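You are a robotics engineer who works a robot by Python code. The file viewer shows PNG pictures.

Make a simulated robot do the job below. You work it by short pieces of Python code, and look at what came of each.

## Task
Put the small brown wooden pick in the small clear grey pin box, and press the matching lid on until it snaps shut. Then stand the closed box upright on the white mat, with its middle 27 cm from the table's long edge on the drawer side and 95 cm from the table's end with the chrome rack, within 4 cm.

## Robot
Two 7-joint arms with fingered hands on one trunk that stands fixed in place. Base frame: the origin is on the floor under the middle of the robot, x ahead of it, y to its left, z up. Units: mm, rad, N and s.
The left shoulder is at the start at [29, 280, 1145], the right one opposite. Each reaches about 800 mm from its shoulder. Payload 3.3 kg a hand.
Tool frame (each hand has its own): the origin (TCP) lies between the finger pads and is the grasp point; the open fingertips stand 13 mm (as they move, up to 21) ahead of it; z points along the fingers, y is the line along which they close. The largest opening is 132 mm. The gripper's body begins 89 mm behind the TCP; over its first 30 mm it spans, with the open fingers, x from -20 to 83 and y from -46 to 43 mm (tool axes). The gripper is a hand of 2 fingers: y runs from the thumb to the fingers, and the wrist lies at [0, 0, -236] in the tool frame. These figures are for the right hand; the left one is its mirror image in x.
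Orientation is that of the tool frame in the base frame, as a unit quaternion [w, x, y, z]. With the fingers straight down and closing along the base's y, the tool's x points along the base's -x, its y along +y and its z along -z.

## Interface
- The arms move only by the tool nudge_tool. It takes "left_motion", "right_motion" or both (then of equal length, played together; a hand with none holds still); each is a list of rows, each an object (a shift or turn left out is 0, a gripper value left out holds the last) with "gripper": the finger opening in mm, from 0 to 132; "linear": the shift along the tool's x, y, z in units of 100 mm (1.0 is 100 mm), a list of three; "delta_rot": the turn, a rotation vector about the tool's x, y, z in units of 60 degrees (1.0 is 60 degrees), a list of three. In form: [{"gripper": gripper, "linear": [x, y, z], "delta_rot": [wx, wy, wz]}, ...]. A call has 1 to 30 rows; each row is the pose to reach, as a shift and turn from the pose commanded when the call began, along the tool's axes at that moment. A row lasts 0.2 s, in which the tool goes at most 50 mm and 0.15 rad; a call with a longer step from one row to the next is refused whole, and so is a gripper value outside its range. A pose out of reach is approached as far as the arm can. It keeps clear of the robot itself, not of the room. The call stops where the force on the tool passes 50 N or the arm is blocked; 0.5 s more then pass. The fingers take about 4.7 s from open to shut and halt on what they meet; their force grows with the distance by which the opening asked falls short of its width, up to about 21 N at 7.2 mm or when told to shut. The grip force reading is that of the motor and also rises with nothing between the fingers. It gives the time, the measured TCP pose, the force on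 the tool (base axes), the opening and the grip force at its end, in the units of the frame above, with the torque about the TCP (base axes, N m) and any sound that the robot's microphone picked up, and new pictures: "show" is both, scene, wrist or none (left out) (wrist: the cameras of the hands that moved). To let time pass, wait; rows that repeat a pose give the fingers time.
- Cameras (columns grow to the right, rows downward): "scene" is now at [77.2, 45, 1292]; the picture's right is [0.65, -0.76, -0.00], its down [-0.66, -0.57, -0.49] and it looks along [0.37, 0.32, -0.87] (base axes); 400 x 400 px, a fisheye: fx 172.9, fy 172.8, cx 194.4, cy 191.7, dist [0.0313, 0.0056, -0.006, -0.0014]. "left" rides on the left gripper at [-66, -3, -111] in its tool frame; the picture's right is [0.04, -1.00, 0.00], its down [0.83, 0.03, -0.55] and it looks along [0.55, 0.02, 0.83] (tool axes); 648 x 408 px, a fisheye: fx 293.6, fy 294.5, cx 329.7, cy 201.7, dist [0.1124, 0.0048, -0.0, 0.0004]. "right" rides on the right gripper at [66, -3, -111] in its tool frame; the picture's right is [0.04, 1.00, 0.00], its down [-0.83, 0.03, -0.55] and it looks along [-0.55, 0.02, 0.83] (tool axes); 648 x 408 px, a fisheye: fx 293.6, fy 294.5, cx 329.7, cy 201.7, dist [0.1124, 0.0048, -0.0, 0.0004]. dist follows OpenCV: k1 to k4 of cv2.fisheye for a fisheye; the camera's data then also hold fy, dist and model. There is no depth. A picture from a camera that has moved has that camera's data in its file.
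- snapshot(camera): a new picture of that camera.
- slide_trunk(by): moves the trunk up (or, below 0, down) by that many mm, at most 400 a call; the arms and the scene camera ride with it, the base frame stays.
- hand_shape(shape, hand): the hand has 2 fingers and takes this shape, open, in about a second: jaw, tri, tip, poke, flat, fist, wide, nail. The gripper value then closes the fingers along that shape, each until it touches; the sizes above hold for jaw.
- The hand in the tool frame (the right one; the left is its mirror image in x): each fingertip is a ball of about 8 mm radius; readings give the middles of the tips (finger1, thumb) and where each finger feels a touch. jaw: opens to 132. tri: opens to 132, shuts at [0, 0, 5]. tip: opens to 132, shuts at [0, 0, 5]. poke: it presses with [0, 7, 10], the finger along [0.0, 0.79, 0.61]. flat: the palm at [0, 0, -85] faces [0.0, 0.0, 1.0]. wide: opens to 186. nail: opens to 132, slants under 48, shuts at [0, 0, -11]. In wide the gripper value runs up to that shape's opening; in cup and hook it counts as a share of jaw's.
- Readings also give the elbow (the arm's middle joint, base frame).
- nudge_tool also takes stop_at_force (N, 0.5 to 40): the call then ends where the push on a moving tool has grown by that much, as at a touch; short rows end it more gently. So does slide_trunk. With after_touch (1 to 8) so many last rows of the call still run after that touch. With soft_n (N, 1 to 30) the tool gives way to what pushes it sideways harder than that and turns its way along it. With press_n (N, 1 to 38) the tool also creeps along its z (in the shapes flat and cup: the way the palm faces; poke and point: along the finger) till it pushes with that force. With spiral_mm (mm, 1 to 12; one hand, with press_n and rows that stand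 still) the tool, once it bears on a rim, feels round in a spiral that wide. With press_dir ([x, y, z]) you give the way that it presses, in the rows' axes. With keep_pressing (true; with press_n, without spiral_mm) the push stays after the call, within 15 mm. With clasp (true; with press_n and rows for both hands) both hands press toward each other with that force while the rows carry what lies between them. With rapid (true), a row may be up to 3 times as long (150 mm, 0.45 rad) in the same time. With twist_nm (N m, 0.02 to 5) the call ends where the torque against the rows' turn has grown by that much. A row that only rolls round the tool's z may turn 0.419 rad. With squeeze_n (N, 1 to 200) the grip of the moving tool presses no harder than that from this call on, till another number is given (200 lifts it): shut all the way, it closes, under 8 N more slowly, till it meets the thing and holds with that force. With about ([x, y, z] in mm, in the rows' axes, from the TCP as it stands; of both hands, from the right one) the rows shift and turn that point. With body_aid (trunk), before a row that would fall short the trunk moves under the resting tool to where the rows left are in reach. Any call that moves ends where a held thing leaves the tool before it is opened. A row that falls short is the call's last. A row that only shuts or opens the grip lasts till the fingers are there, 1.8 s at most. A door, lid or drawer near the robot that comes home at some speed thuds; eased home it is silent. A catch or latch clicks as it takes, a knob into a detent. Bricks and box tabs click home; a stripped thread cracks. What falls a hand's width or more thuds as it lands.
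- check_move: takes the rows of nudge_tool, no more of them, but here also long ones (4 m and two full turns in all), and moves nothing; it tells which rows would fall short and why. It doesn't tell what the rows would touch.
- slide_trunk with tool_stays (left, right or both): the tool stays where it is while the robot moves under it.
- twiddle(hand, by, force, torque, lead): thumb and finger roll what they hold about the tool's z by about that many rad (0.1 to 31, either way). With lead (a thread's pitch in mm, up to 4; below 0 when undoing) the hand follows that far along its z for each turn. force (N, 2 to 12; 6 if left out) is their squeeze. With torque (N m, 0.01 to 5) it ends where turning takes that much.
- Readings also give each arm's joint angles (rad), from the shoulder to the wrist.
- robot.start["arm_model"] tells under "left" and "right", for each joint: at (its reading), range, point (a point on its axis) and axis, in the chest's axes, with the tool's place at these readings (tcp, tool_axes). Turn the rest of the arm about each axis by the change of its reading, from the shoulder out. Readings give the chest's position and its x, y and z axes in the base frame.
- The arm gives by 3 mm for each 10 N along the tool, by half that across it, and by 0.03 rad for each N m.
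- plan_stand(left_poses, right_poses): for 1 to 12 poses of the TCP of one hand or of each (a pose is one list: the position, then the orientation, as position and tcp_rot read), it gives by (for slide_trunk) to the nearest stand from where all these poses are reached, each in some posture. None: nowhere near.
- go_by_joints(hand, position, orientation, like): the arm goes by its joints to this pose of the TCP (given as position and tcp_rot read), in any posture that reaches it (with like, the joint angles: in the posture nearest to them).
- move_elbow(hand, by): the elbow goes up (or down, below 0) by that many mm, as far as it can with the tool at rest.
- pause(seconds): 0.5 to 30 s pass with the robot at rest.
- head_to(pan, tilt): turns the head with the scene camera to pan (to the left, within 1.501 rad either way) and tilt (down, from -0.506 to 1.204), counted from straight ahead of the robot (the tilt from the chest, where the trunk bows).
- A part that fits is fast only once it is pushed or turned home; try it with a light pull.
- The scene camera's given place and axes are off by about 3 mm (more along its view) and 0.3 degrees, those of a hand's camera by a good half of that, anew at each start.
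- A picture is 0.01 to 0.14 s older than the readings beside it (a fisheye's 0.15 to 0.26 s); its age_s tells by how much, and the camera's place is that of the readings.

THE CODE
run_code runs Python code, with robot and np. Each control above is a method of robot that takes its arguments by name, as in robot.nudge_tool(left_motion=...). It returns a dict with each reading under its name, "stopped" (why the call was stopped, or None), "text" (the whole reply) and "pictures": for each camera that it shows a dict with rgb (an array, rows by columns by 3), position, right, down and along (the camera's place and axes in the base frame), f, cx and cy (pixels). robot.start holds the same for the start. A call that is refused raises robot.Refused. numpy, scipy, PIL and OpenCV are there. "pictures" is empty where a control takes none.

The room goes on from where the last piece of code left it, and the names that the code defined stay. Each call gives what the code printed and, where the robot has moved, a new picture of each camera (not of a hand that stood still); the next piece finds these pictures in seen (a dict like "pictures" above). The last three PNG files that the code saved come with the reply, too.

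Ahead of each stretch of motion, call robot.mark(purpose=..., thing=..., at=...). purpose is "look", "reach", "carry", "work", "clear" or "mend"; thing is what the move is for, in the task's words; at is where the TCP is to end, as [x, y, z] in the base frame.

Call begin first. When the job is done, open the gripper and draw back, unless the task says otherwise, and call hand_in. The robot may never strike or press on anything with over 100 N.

Request:
begin()

```text
The code runs in /workdir/runs/start0.
t: 0.0
left_position: [392.2, 411.6, 1124.0]
left_tcp_rot: [0.001, 0.0, 1.0, 0.0]
left_force: [-0.4, 0.1, -1.0]
left_moment: [-0.02, 0.02, 0.02]
left_opening: 132.1
left_finger_force: 0.1
left_shape: jaw
left_fingertips: [[-0.4, 73.8, 5.3], [-0.3, -74.8, 5.1]]
left_joint angles: [2.625, -0.056, 2.196, 1.382, 1.33, 1.08, -1.124]
left_elbow: [196.8, 288.7, 1385.1]
right_position: [281.7, 38.6, 1219.8]
right_tcp_rot: [-0.003, 0.0, 1.0, -0.001]
right_force: [-0.1, -0.6, 0.1]
right_moment: [0.01, 0.01, 0.01]
right_opening: 132.1
right_finger_force: 0.0
right_shape: jaw
right_fingertips: [[-0.2, 73.2, 5.1], [0.1, -74.7, 5.1]]
right_joint angles: [2.655, -0.297, -2.204, 0.869, 1.038, 1.871, -2.747]
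right_elbow: [177.0, -172.4, 1368.4]
trunk travel left (down, up): [-427.0, 334.0]
chest position: [12.2, 1.5, 1154.3]
chest axes: [[0.999, -0.0001, -0.0446], [0.0, 1.0, -0.0016], [0.0446, 0.0016, 0.999]]
head pan, tilt: [0.71, 1.059]
at 0 s; pictures: scene, right, left
```

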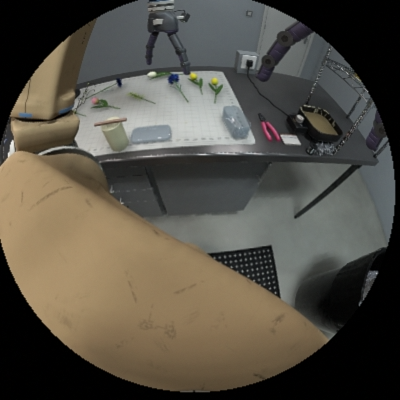

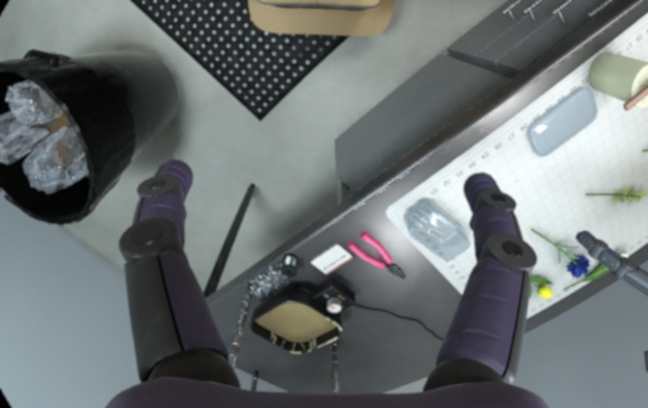

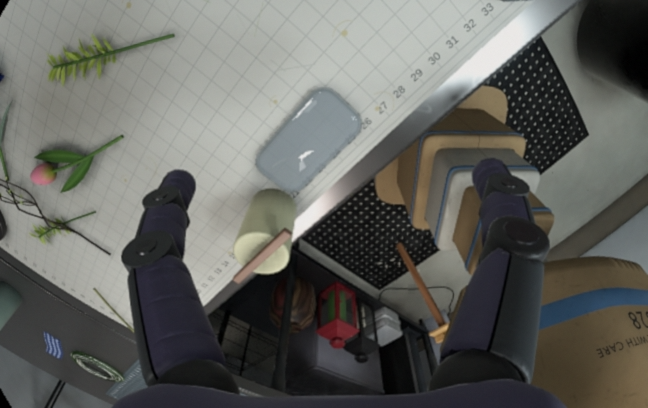

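```python
import cv2, numpy as np, os
from PIL import Image
S=robot.start
print(S.keys())
for k,v in S['pictures'].items():
    print(k,{a:b for a,b in v.items() if a!='rgb'})
print(S['arm_model'])
def save(p,name,scale=3,crop=None):
    im=p['rgb'] if isinstance(p,dict) else p
    im=np.asarray(im).astype(np.uint8)
    if crop is not None:
        x0,y0,x1,y1=crop; im=im[y0:y1,x0:x1]
    im=cv2.resize(im,None,fx=scale,fy=scale,interpolation=cv2.INTER_CUBIC)
    Image.fromarray(im).save(name)
P0=S['pictures']
save(P0['scene'],'s.png',4,(0,0,400,260))
save(P0['left'],'l.png',2.5)
save(P0['right'],'r.png',2.5)
```

```text
dict_keys(['stopped', 'text', 't', 'left_position', 'left_tcp_rot', 'left_force', 'left_moment', 'left_opening', 'left_finger_force', 'left_shape', 'left_fingertips', 'left_joint angles', 'left_elbow', 'right_position', 'right_tcp_rot', 'right_force', 'right_moment', 'right_opening', 'right_finger_force', 'right_shape', 'right_fingertips', 'right_joint angles', 'right_elbow', 'trunk travel left (down, up)', 'chest position', 'chest axes', 'head pan, tilt', 'pictures', 'arm_model'])
scene {'position': array([  77.2,   45. , 1292. ]), 'right': array([ 0.6521, -0.7581, -0.001 ]), 'down': array([-0.6629, -0.5696, -0.486 ]), 'along': array([ 0.3679,  0.3175, -0.874 ]), 'f': 172.9, 'cx': 194.4, 'cy': 191.7, 'fy': 172.8, 'dist': array([ 0.0313,  0.0056, -0.006 , -0.0014]), 'model': 'fisheye', 'age_s': 0.189}
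right {'position': array([ 216.7,   35.2, 1332. ]), 'right': array([-0.0403,  0.9992, -0.0026]), 'down': array([0.8351, 0.0351, 0.5489]), 'along': array([ 0.5486,  0.02  , -0.8359]), 'f': 293.6, 'cx': 329.7, 'cy': 201.7, 'fy': 294.5, 'dist': array([ 0.1124,  0.0048, -0.    ,  0.0004]), 'model': 'fisheye', 'age_s': 0.185}
left {'position': array([ 455.8,  410.2, 1236.1]), 'right': array([-0.0414, -0.9992, -0.0013]), 'down': array([-0.8337,  0.0338,  0.5512]), 'along': array([-0.5506,  0.0238, -0.8345]), 'f': 293.6, 'cx': 329.7, 'cy': 201.7, 'fy': 294.5, 'dist': array([ 0.1124,  0.0048, -0.    ,  0.0004]), 'model': 'fisheye', 'age_s': 0.231}
{'left': {'at': [2.62585, -0.05498, 2.19597, 1.38317, 1.32942, 1.07966, -1.12399], 'range': [[-1.15192, 2.96706], [-0.40143, 2.56563], [-2.56563, 2.56563], [0.03491, 2.51327], [-1.46608, 1.46608], [-2.00713, 2.00713], [-3.00197, 3.00197]], 'point': [[16.5, 212.3, -7.8], [16.5, 278.4, -7.7], [59.3, 273.5, 68.3], [174.1, 284.9, 238.7], [306.5, 434.6, 248.3], [364.4, 407.8, 217.6], [367.1, 407.9, 162.7]], 'axis': [[0.0001, -1.0, -0.0016], [-0.8715, -0.0008, 0.4903], [-0.4896, 0.0563, -0.8701], [-0.691, 0.5836, 0.4266], [-0.3818, 0.2065, -0.9009], [0.4309, 0.9021, 0.0242], [-0.049, -0.0033, 0.9988]], 'slides': [False, False, False, False, False, False, False], 'tcp': [376.0, 408.5, -18.4], 'tool_axes': [[-0.9988, -0.0006, -0.049], [-0.0007, 1.0, 0.0033], [0.049, 0.0033, -0.9988]]}, 'right': {'at': [2.65499, -0.2974, -2.20348, 0.86952, 1.03882, 1.87134, -2.74732], 'range': [[-1.15192, 2.96706], [-0.40143, 2.56563], [-2.56563, 2.56563], [0.03491, 2.51327], [-1.46608, 1.46608], [-2.00713, 2.00713], [-3.00197, 3.00197]], 'point': [[16.6, -216.0, -8.5], [16.6, -282.0, -8.6], [55.4, -256.6, 65.4], [157.7, -175.2, 224.4], [279.1, -29.0, 286.7], [252.2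, 33.4, 306.6], [254.6, 33.5, 251.7]], 'axis': [[0.0001, -1.0, -0.0016], [0.8855, 0.0008, -0.4647], [0.4443, 0.2917, 0.8471], [-0.7946, 0.565, 0.2222], [0.0726, -0.275, 0.9587], [-0.9225, -0.3839, -0.0403], [0.043, 0.0017, -0.9991]], 'slides': [False, False, False, False, False, False, False], 'tcp': [262.4, 33.8, 70.5], 'tool_axes': [[-0.9991, 0.0003, -0.043], [0.0002, 1.0, 0.0017], [0.043, 0.0017, -0.9991]]}}
at 0 s; pictures: s.png, l.png, r.png
```

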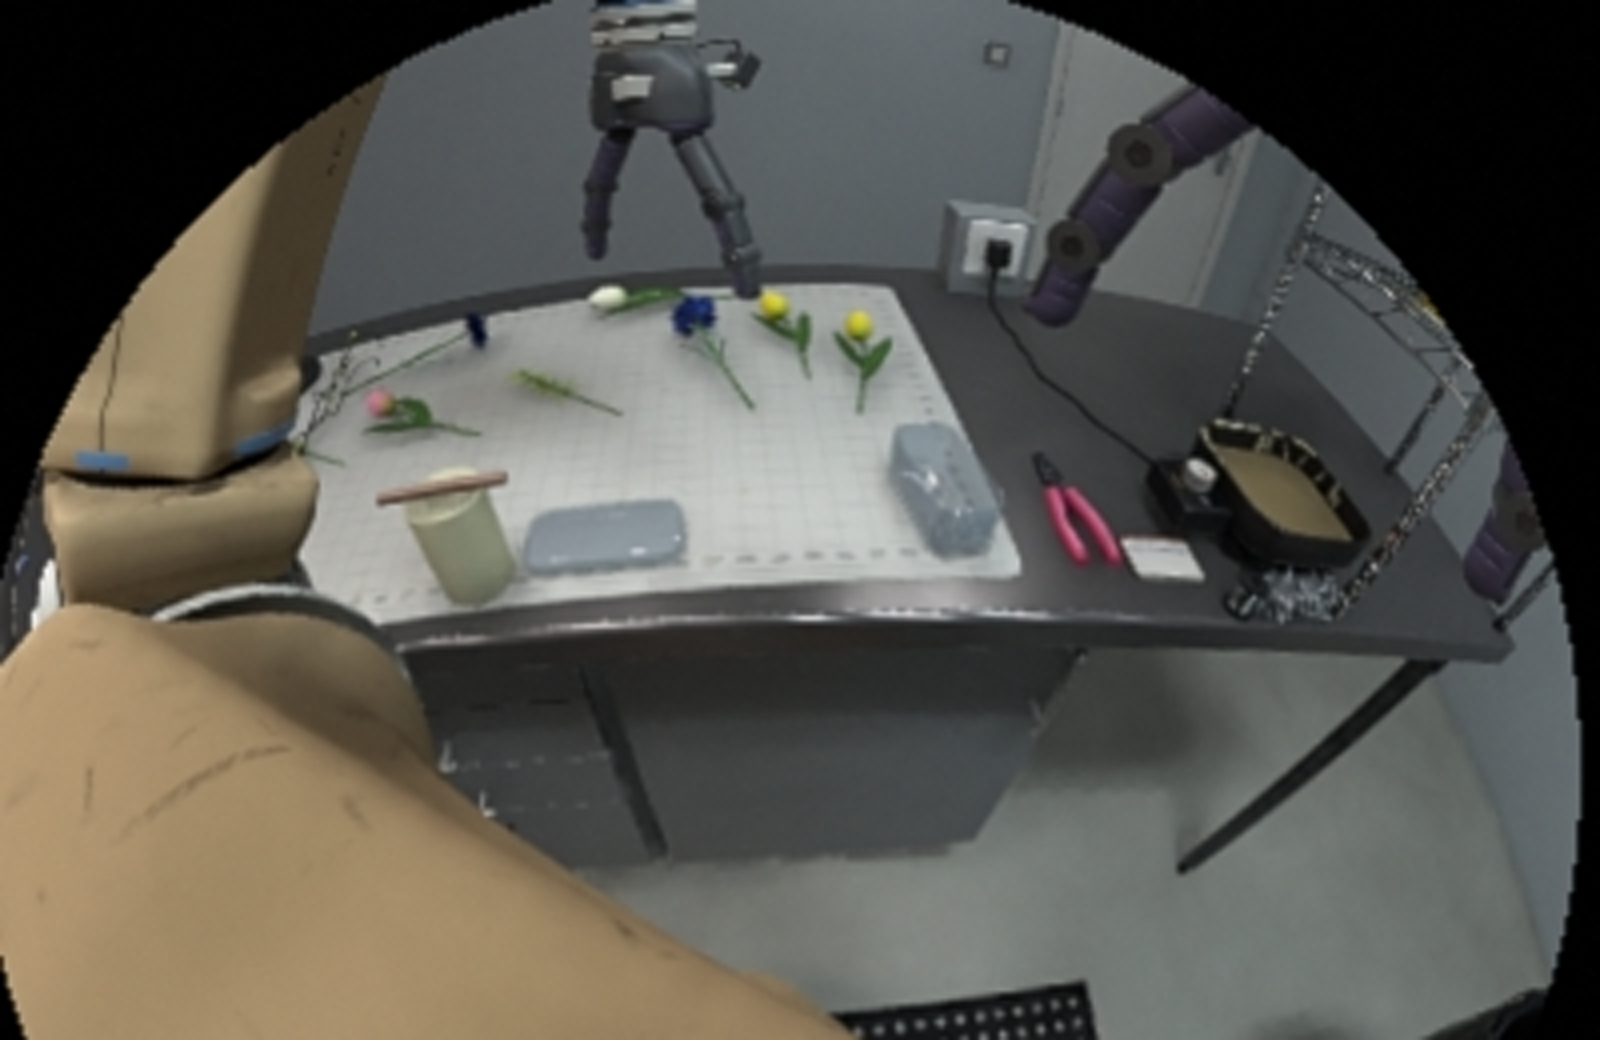

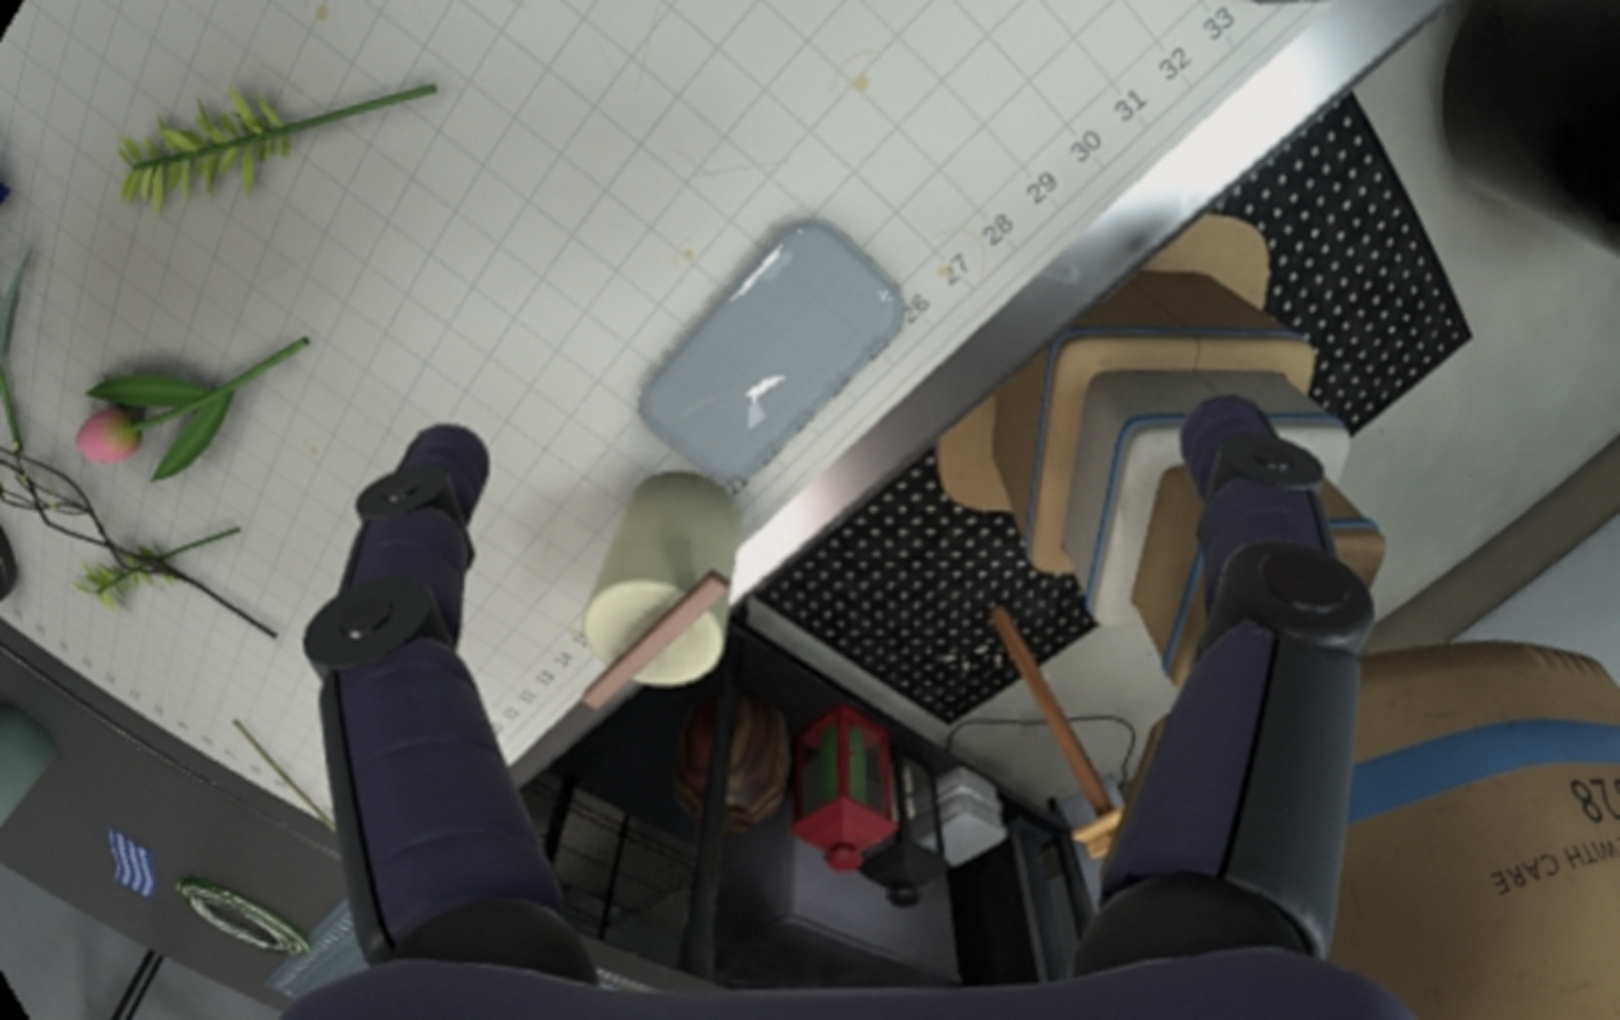

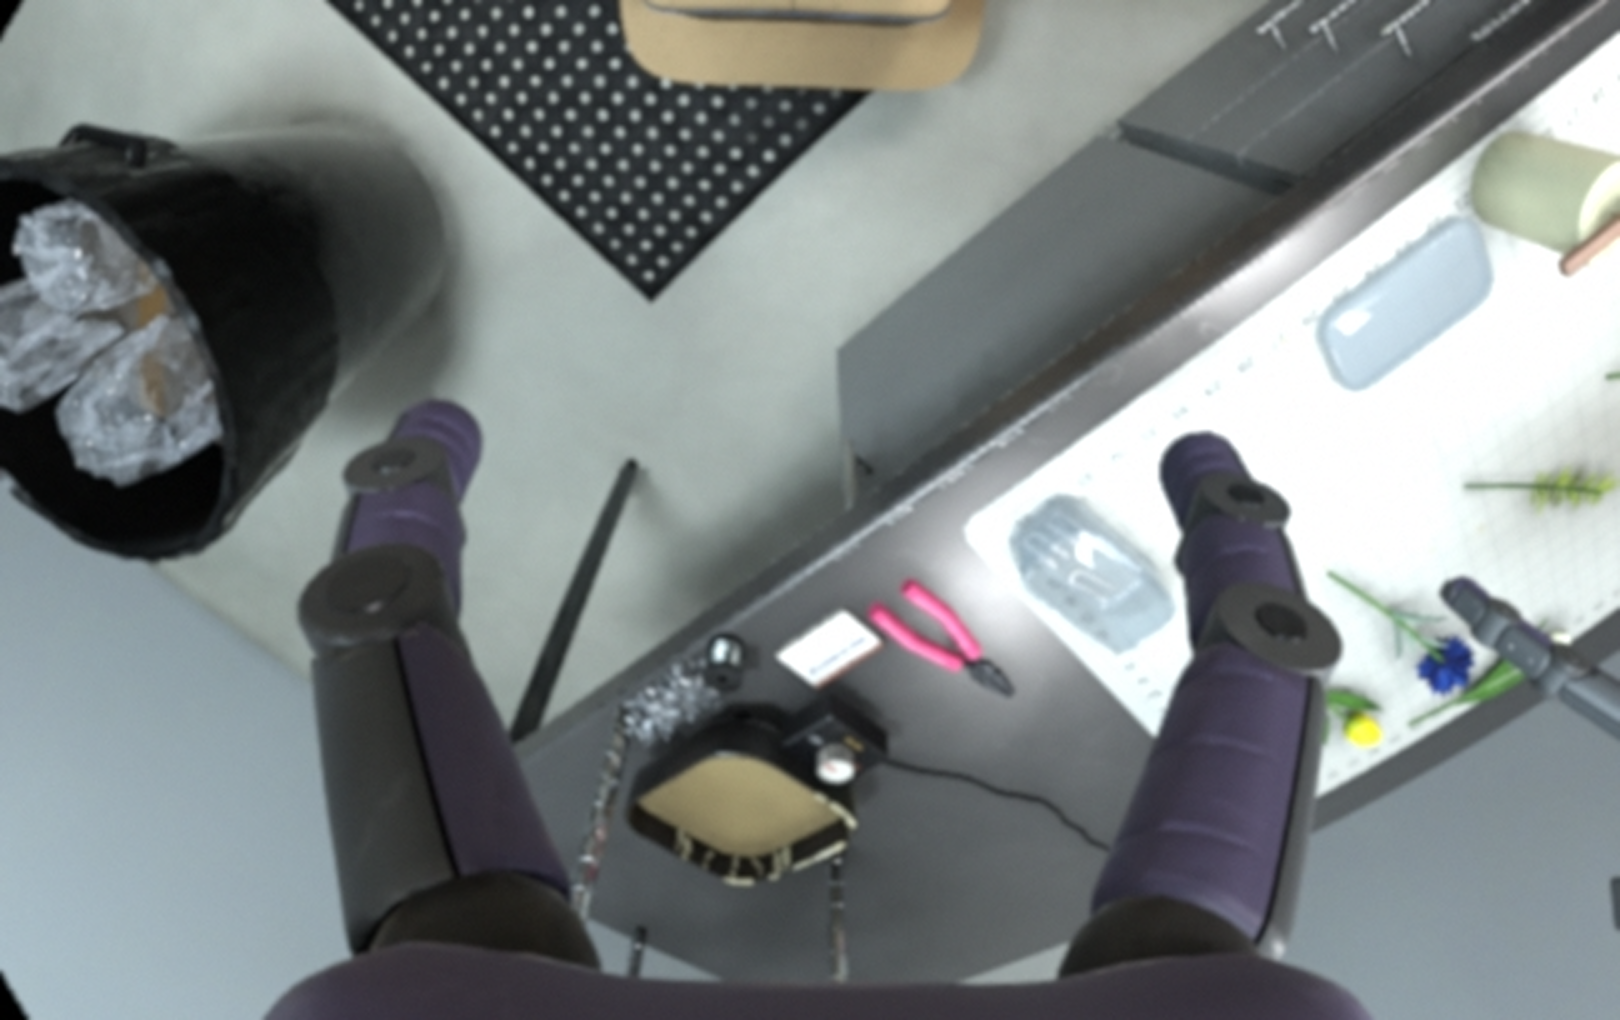

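```python
from scipy.spatial.transform import Rotation as Rot
from scipy.optimize import least_squares
np.set_printoptions(precision=2,suppress=True,linewidth=160)
def camR(p):
    R=np.array([p['right'],p['down'],p['along']],float).T
    U,_,Vt=np.linalg.svd(R); return U@Vt
def proj(p,X):
    X=np.asarray(X,float); c=(X-p['position'])@camR(p)
    r=np.hypot(c[...,0],c[...,1]); th=np.arctan2(r,c[...,2]); k=p['dist']
    td=th*(1+k[0]*th**2+k[1]*th**4+k[2]*th**6+k[3]*th**8)
    s=td/np.maximum(r,1e-9)
    return np.stack([p['cx']+p['f']*c[...,0]*s,p['cy']+p['fy']*c[...,1]*s],-1)
def ray(p,uv):
    uv=np.asarray(uv,float)
    x=(uv[...,0]-p['cx'])/p['f']; y=(uv[...,1]-p['cy'])/p['fy']; td=np.hypot(x,y); k=p['dist']; th=td.copy()
    for _ in range(30):
        f=th*(1+k[0]*th**2+k[1]*th**4+k[2]*th**6+k[3]*th**8)-td
        d=1+3*k[0]*th**2+5*k[1]*th**4+7*k[2]*th**6+9*k[3]*th**8
        th=th-f/d
    s=np.sin(th)/np.maximum(td,1e-9)
    return np.stack([x*s,y*s,np.cos(th)],-1)@camR(p).T
def onz(p,uv,z):
    d=ray(p,uv); t=(z-p['position'][2])/d[...,2]; return p['position']+d*t[...,None]
def tri(*obs):
    A=np.zeros((3,3));b=np.zeros(3)
    for p,uv in obs:
        d=ray(p,uv);M=np.eye(3)-np.outer(d,d);A+=M;b+=M@p['position']
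    X=np.linalg.solve(A,b)
    return X,[np.round(proj(p,X)-uv,1) for p,uv in obs]
def px(u,v,s,o=(0,0)): return np.array([(u+.5)/s-.5+o[0],(v+.5)/s-.5+o[1]])
def snap(c,n=4):
    ps=[robot.snapshot(camera=c)['pictures'][c] for i in range(n)]
    p=dict(ps[-1]); p['rgb']=np.mean([q['rgb'].astype(float) for q in ps],0).round().astype(np.uint8); return p
s0,l0,r0=snap('scene',6),snap('left',6),snap('right',6)
print(s0['position'],l0['position'],r0['position'])
print('stem',tri((s0,px(621,414,4)),(l0,px(436,89,2.5)),(r0,px(1466,486,2.5))))
print('stem2',tri((s0,px(480,434,4)),(l0,px(308,342,2.5)),(r0,px(1607,377,2.5))))
print('stem3',tri((s0,px(753,408,4)),(r0,px(1329,574,2.5))))
print('pick end',tri((s0,px(507,477,4)),(l0,px(719,580,2.5)),(r0,px(1565,268,2.5))))
print('pick end2',tri((s0,px(378,498,4)),(l0,px(588,704,2.5))))
print('mat corner',tri((s0,px(1021,575,4)),(r0,px(962,526,2.5))))
print('plier tip',tri((s0,px(1037,452,4)),(r0,px(1012,692,2.5))))
```

```text
[  77.2   45.  1292. ] [ 455.8  410.2 1236.1] [ 216.7   35.2 1332. ]
stem (array([460.28, 586.84, 896.27]), [array([1.3, 0.6]), array([-1.4,  1.1]), array([ 2.1, -0.2])])
stem2 (array([347.51, 697.83, 895.82]), [array([1.1, 0.7]), array([-0.9,  0.6]), array([ 2.2, -0.1])])
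stem3 (array([567.63, 499.66, 881.46]), [array([0.8, 0.8]), array([2.3, 0.5])])
pick end (array([258.68, 464.46, 993.42]), [array([0.7, 0.6]), array([-0.3,  0.4]), array([1.6, 0.2])])
pick end2 (array([181.2 , 542.15, 996.08]), [array([0.4, 0.2]), array([-0.7,  1. ])])
mat corner (array([521.05, 152.63, 890.57]), [array([1.1, 0.9]), array([2.6, 0.3])])
plier tip (array([690.21, 222.91, 899.3 ]), [array([1.1, 0.8]), array([2.5, 0.4])])
at 0 s; pictures: none, as the robot has not moved
```

```python
def top(p,z,c,ax,ext,res=1.0,grid=50,name=None,gain=None):
    # c centre xy, ax: unit vec of picture right (base xy); picture up = ax rotated +90
    ax=np.array(ax,float); ay=np.array([-ax[1],ax[0]])
    a=np.arange(ext[0],ext[1],res); b=np.arange(ext[3],ext[2],-res)
    A,B=np.meshgrid(a,b)
    X=np.zeros(A.shape+(3,)); X[...,:2]=np.array(c[:2])+A[...,None]*ax+B[...,None]*ay; X[...,2]=z
    uv=proj(p,X).astype(np.float32)
    im=cv2.remap(p['rgb'],uv[...,0],uv[...,1],cv2.INTER_CUBIC)
    if gain: im=np.clip((im.astype(float)-gain[0])*255/(gain[1]-gain[0]),0,255).astype(np.uint8)
    if grid:
        ov=im.copy()
        for g in np.arange(np.ceil(ext[0]/grid)*grid,ext[1],grid):
            x=int(round((g-ext[0])/res)); cv2.line(ov,(x,0),(x,im.shape[0]),(255,0,0),1); 
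        for g in np.arange(np.ceil(ext[2]/grid)*grid,ext[3],grid):
            y=int(round((ext[3]-g)/res)); cv2.line(ov,(0,y),(im.shape[1],y),(255,0,0),1)
        im=cv2.addWeighted(ov,.25,im,.75,0)
        for g in np.arange(np.ceil(ext[0]/grid)*grid,ext[1],grid):
            cv2.putText(im,'%d'%g,(int((g-ext[0])/res)+2,12),0,.4,(255,0,0),1)
        for g in np.arange(np.ceil(ext[2]/grid)*grid,ext[3],grid):
            cv2.putText(im,'%d'%g,(2,int((ext[3]-g)/res)-2),0,.4,(255,0,0),1)
    if name: Image.fromarray(im).save(name)
    return im
print(onz(l0,np.array([px(1335,0,2.5),px(745,532,2.5),px(1075,225,2.5),px(1447,3,2.5),px(735,600,2.5)]),893))
print(onz(s0,np.array([px(1021,575,4),px(400,624,4),px(400,647,4),px(900,616,4),px(1514,645,4),px(1250,325,4)]),893))
ax=np.array([0.6521,-0.7581])
top(s0,893,(300,350),ax,(-500,1000,-150,800),1,100,'s.png')
top(l0,893,(300,350),ax,(-500,1000,-150,800),1,100,'l.png')
top(r0,893,(300,350),ax,(-500,1000,-150,800),1,100,'r.png')
```

```text
[[492.5  178.43 893.  ]
 [212.7  466.81 893.  ]
 [381.49 296.29 893.  ]
 [500.91 114.33 893.  ]
 [161.64 478.41 893.  ]]
[[ 519.17  156.99  893.  ]
 [ 141.81  525.27  893.  ]
 [ 128.25  501.7   893.  ]
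 [ 408.28  206.98  893.  ]
 [ 978.85 -392.72  893.  ]
 [1484.22  143.01  893.  ]]
at 0 s; pictures: s.png, l.png, r.png
```

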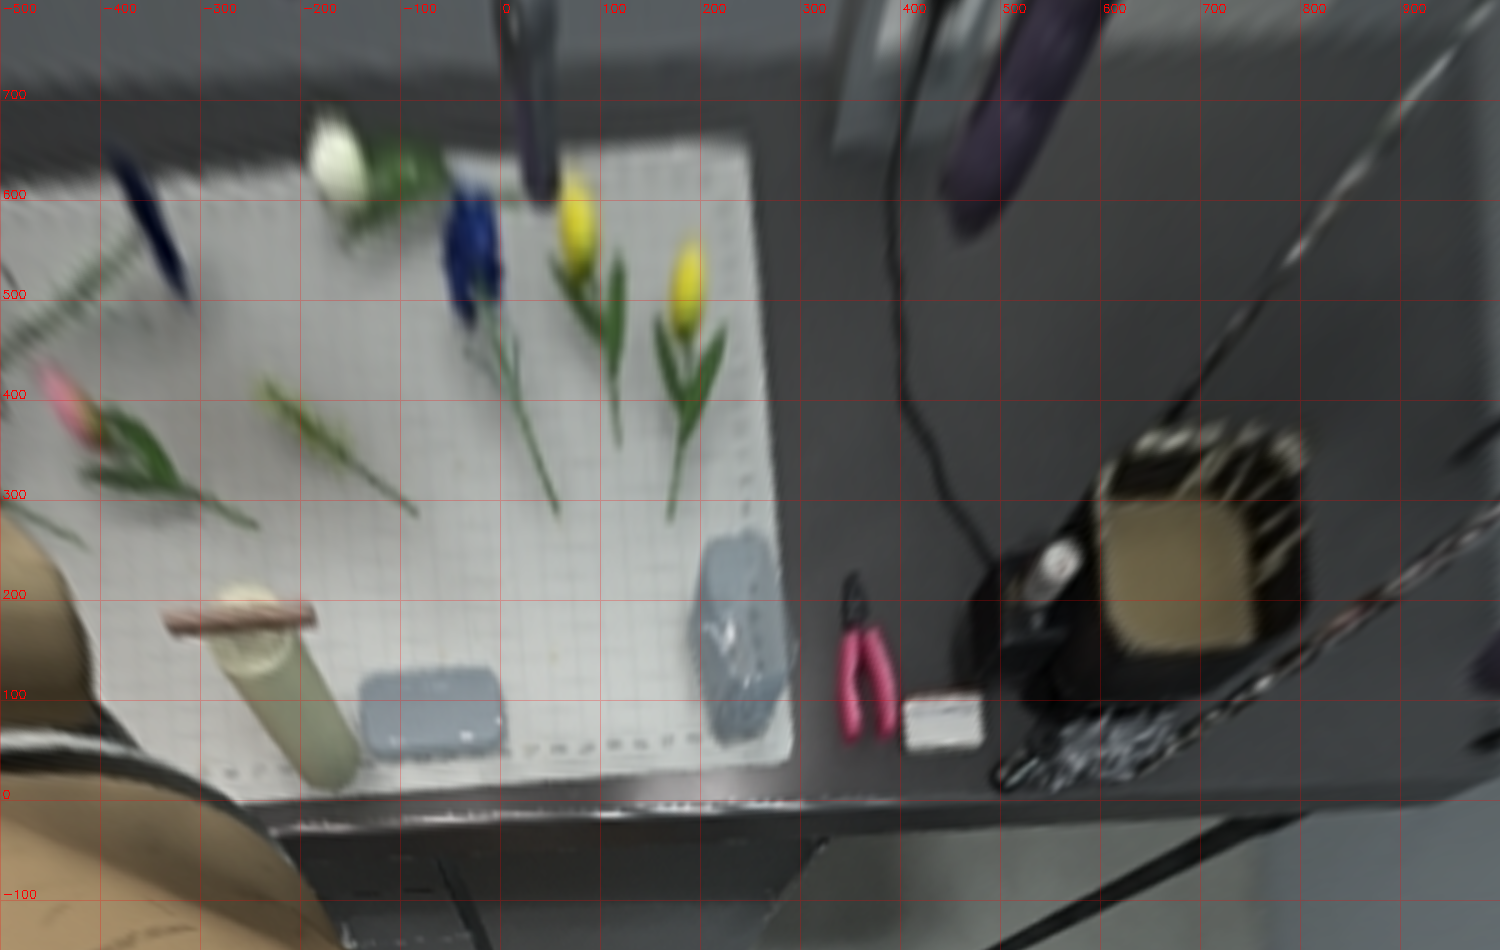

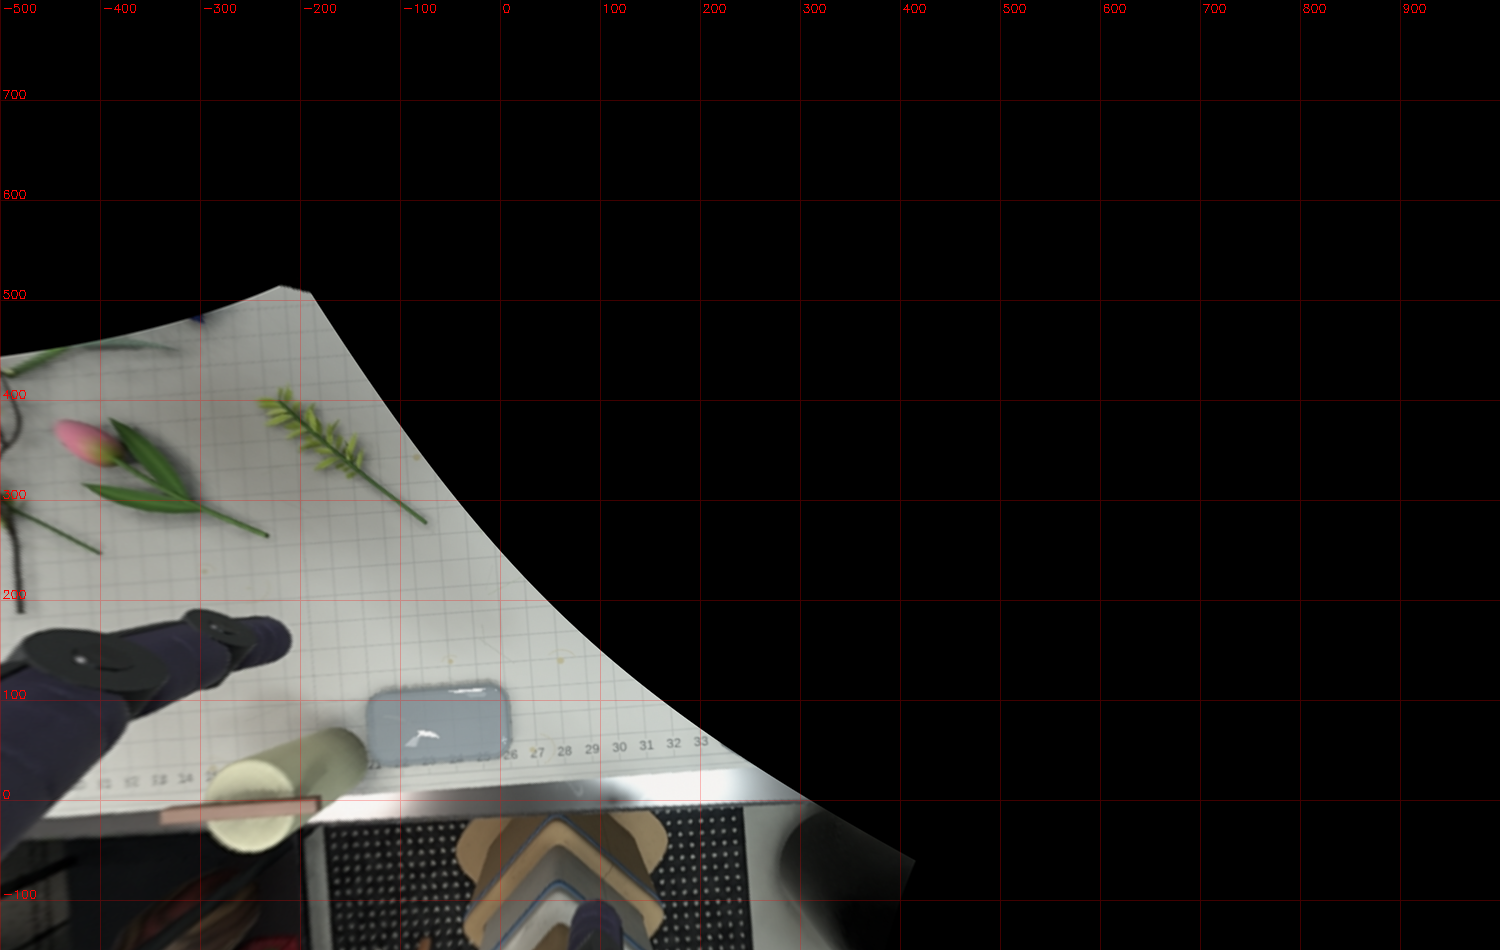

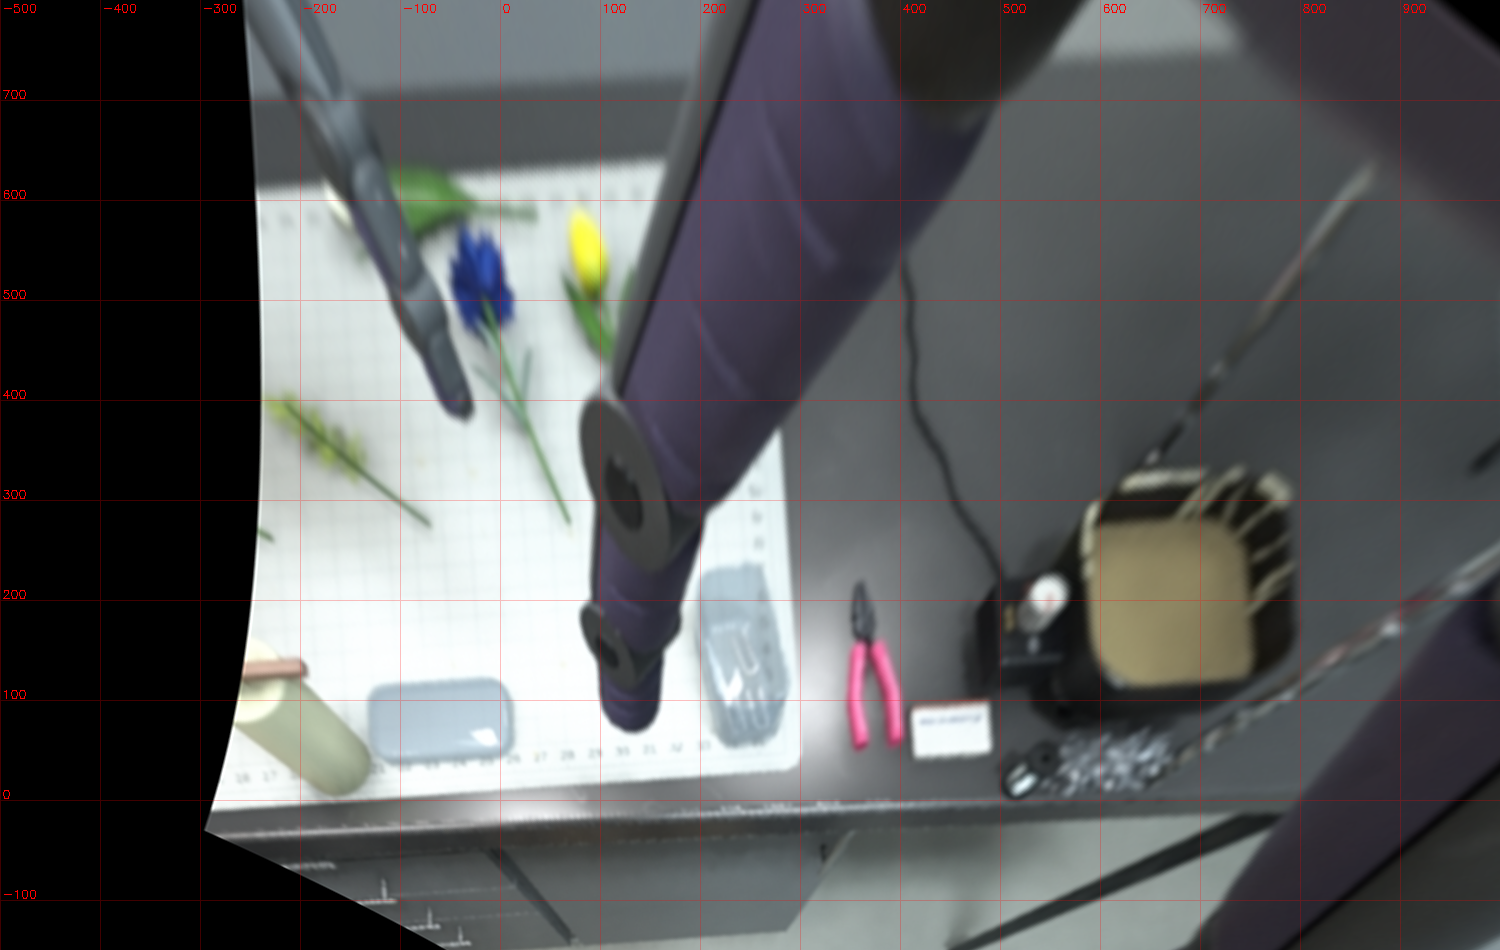

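```python
def view(p,X,fov_mm,size=700,gain=None,up=(0,0,1)):
    # virtual pinhole view centred on X
    X=np.array(X,float); d=X-p['position']; L=np.linalg.norm(d); d/=L
    r=np.cross(d,up); r/=np.linalg.norm(r); dn=np.cross(d,r)
    g=(np.arange(size)-size/2+.5)*fov_mm/size
    A,B=np.meshgrid(g,g); Pts=X+A[...,None]*r+B[...,None]*dn
    uv=proj(p,Pts).astype(np.float32); im=cv2.remap(p['rgb'],uv[...,0],uv[...,1],cv2.INTER_CUBIC)
    if gain: im=np.clip((im.astype(float)-gain[0])*255/(gain[1]-gain[0]),0,255).astype(np.uint8)
    def vp(Y):
        Y=np.asarray(Y,float)-p['position']; t=L/(Y@d)
        return np.stack([(Y@r)*t,(Y@dn)*t],-1)*size/fov_mm+size/2-.5
    def inv(u,v): return proj(p,X+(u-size/2+.5)*fov_mm/size*r+(v-size/2+.5)*fov_mm/size*dn)
    return im,vp,inv
bx=[540,245,915]
Image.fromarray(np.hstack([view(s0,bx,220,gain=(60,230))[0],view(r0,bx,220,gain=(100,255))[0]])).save('s.png')
ld=[320,447,898]
Image.fromarray(np.hstack([view(s0,ld,200,600)[0],view(r0,ld,200,600,gain=(100,255))[0],view(l0,ld,200,600,gain=(70,220))[0]])).save('l.png')
pk=[220,503,970]
Image.fromarray(np.hstack([view(s0,pk,200,600)[0],view(r0,pk,200,600)[0],view(l0,pk,200,600)[0]])).save('r.png')
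```

```text
at 0 s; pictures: s.png, l.png, r.png
```

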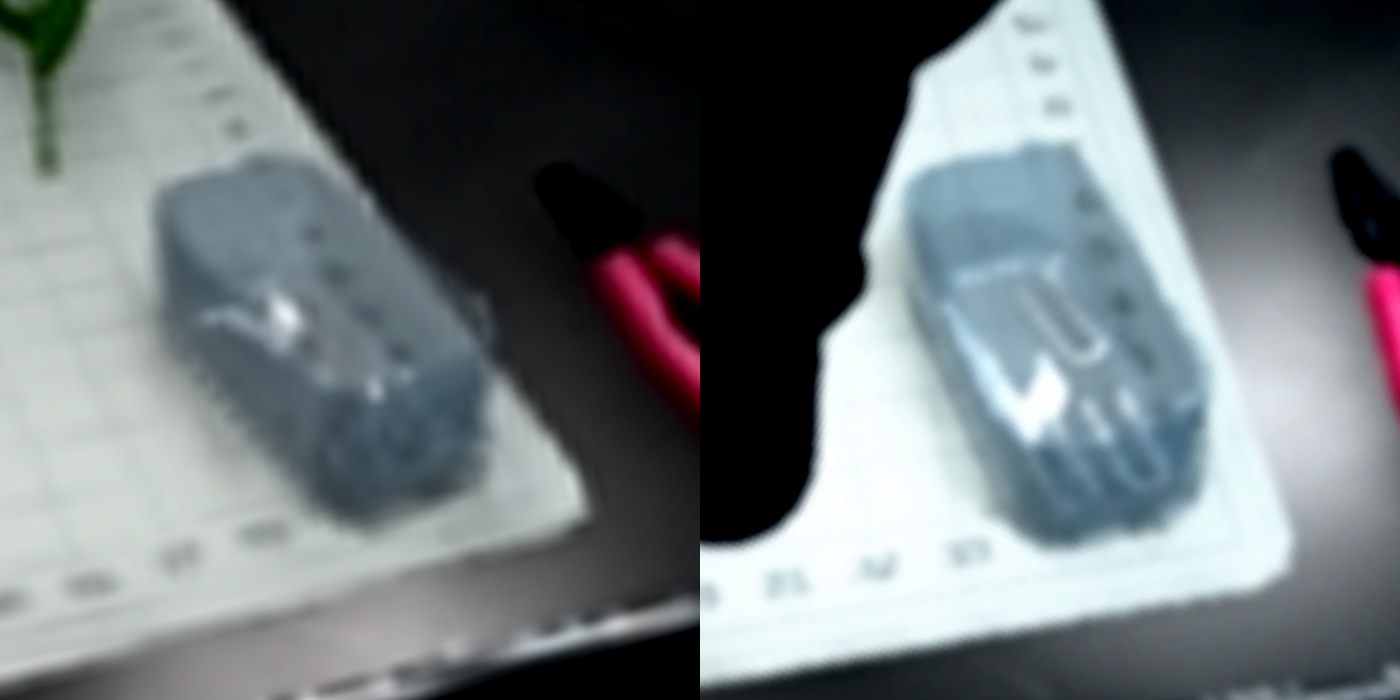

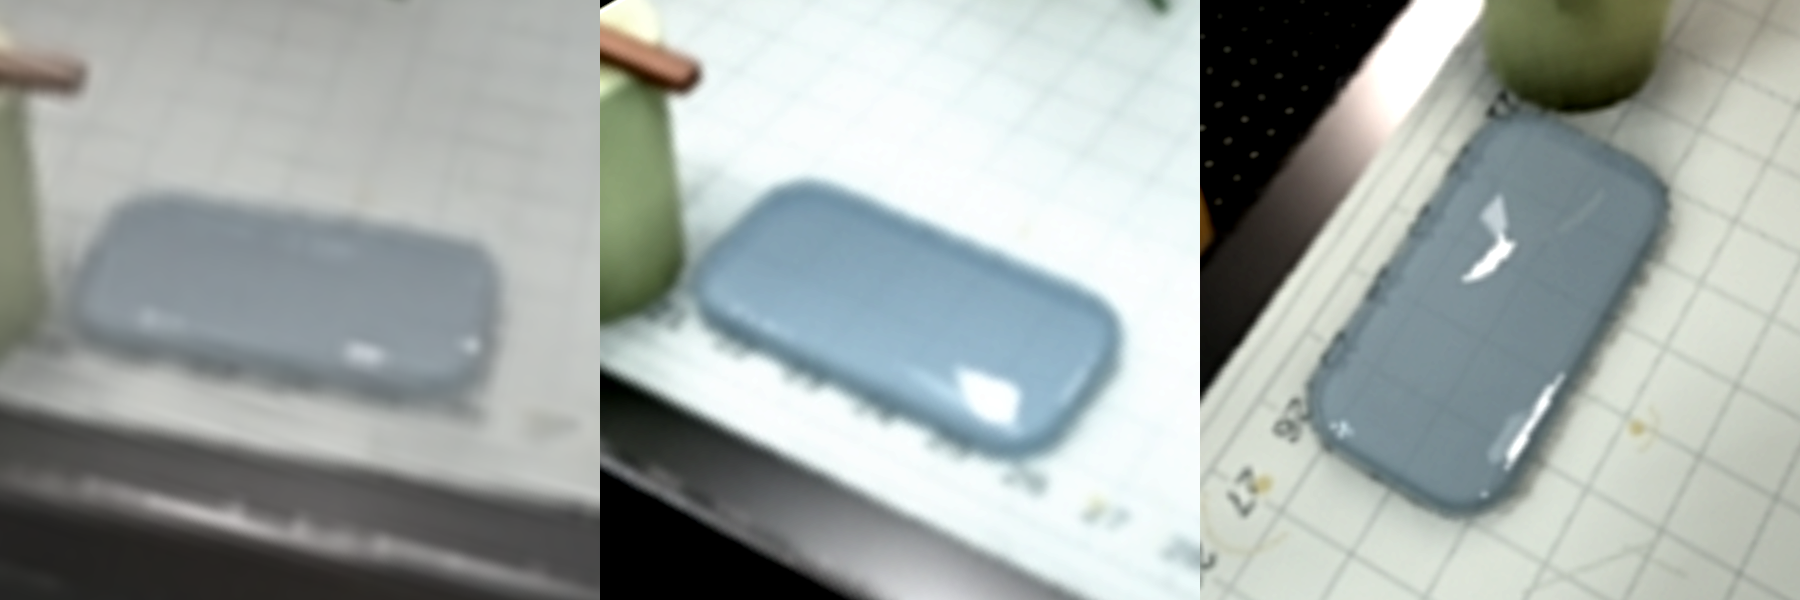

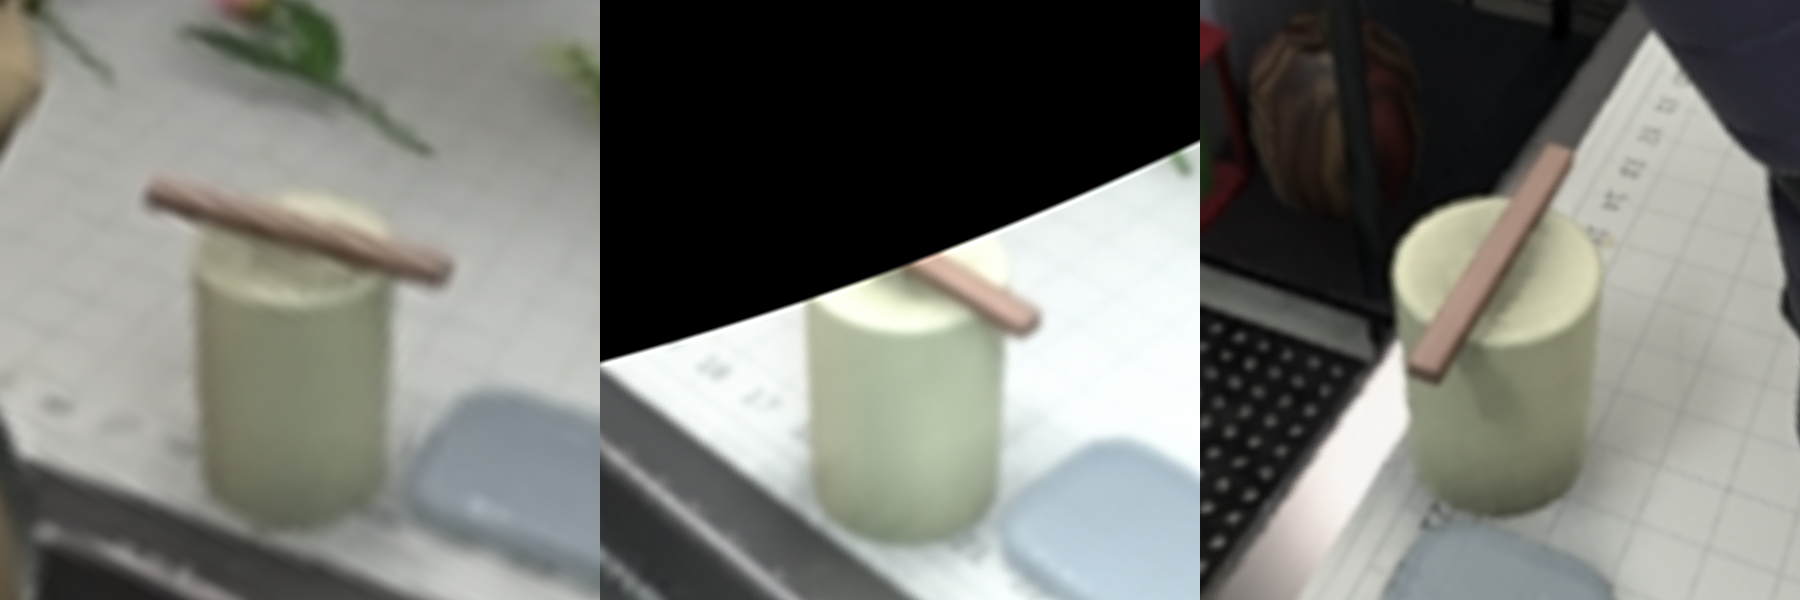

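```python
im,vp,inv=view(l0,pk,200,600)
for z in (994,996,998):
    print(z,[onz(l0,inv(u-1200,v),z)[:2] for u,v in [(1411,362),(1440,371),(1549,145),(1571,150)]])
ST=dict(robot.start)
def q2R(q): return Rot.from_quat([q[1],q[2],q[3],q[0]])
def R2q(R):
    q=R.as_quat(); return [q[3],q[0],q[1],q[2]]
def Rdown(yaw):  # yaw in deg about base z from the start orientation
    return Rot.from_euler('z',yaw,degrees=True)*Rot.from_quat([0,1,0,0])
def pose(h='left',r=None):
    r=r or ST
    return np.array(r[h+'_position'],float),q2R(r[h+'_tcp_rot'])
def rows_from(poses,grips=None,h='left'):
    p0,R0=pose(h); out=[]
    for i,(p,R) in enumerate(poses):
        row={'linear':(R0.inv().apply(np.array(p)-p0)/100).tolist(),'delta_rot':((R0.inv()*R).as_rotvec()/(np.pi/3)).tolist()}
        if grips is not None:
            g=grips[i] if hasattr(grips,'__len__') else grips
            if g is not None: row['gripper']=float(g)
        out.append(row)
    return out
def ease(n,a=0.3):
    t=(np.arange(n*50)+.5)/(n*50); v=np.minimum(1,np.minimum(t,1-t)/a); v=np.sin(v*np.pi/2)
    s=np.cumsum(v); s/=s[-1]; return s[49::50]
def path(ctrl,R1,n,h='left',rs=(0,1),start=None):
    # Bezier from the present pose through control points; turn spread over the share rs of the way
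    p0,R0=start or pose(h); C=np.array([p0]+[np.array(c,float) for c in ctrl])
    from scipy.special import comb
    t=np.linspace(0,1,500); m=len(C)-1
    B=sum(comb(m,i)*(t**i*(1-t)**(m-i))[:,None]*C[i] for i in range(m+1))
    L=np.r_[0,np.cumsum(np.linalg.norm(np.diff(B,axis=0),axis=1))]+1e-9*t; L/=L[-1]
    rv=(R1*R0.inv()).as_rotvec(); out=[]
    for s in ease(n):
        p=np.array([np.interp(s,L,B[:,k]) for k in range(3)])
        u=np.clip((s-rs[0])/(rs[1]-rs[0]),0,1)
        out.append((p,Rot.from_rotvec(rv*u)*R0))
    return out
def rep(r,h='left'):
    p,R=pose(h,r); e=(R*Rot.from_quat([0,1,0,0]).inv()).as_euler('zyx',degrees=True)
    print('t',r['t'],'stopped',r['stopped'],'pos',p,'yaw/tilt',e)
    print({k[len(h)+1:]:v for k,v in r.items() if k.startswith(h+'_') and k not in(h+'_position',h+'_tcp_rot')})
    print({k:v for k,v in r.items() if not k.startswith(('left_','right_')) and k not in('text','pictures','t','stopped')})
def go(poses,grips=None,h='left',**kw):
    r=robot.nudge_tool(**{h+'_motion':rows_from(poses,grips,h)},**kw); ST.update(r); rep(r,h); return r
seq=[([220,503,1045],Rdown(-45)),([220,503,1000],Rdown(-45)),([220,503,1050],Rdown(-45)),([380,380,1050],Rdown(0)),([545,250,1020],Rdown(43)),([545,250,915],Rdown(43)),([545,250,1000],Rdown(43)),([430,350,1000],Rdown(0)),([320,447,970],Rdown(-46)),([320,447,910],Rdown(-46)),([320,447,990],Rdown(-46)),([545,250,990],Rdown(43)),([520,470,950],Rdown(-46))]
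print(robot.check_move(left_motion=rows_from(seq))['text'])
```

```text
994 [array([255.05, 461.84]), array([261.29, 468.49]), array([178.13, 538.09]), array([183.49, 544.13])]
996 [array([256.71, 461.41]), array([262.89, 468.01]), array([180.43, 537.04]), array([185.74, 543.02])]
998 [array([258.37, 460.99]), array([264.5 , 467.53]), array([182.72, 535.98]), array([187.99, 541.92])]
left hand would fall short: row 5, 6, 7, 8, 12, 13 (row 5: joint 3, 5 at its end (1 is at the shoulder); short by 46.0 mm and 0.157 rad; another posture of the arm reaches the last pose; with body_aid the robot looks for a place from which the rows are in reach)
left fingertips at the last pose, as now bent (base frame): [[570.0, 521.0, 945.0], [463.0, 418.0, 944.0]]
at 0 s; pictures: scene
```

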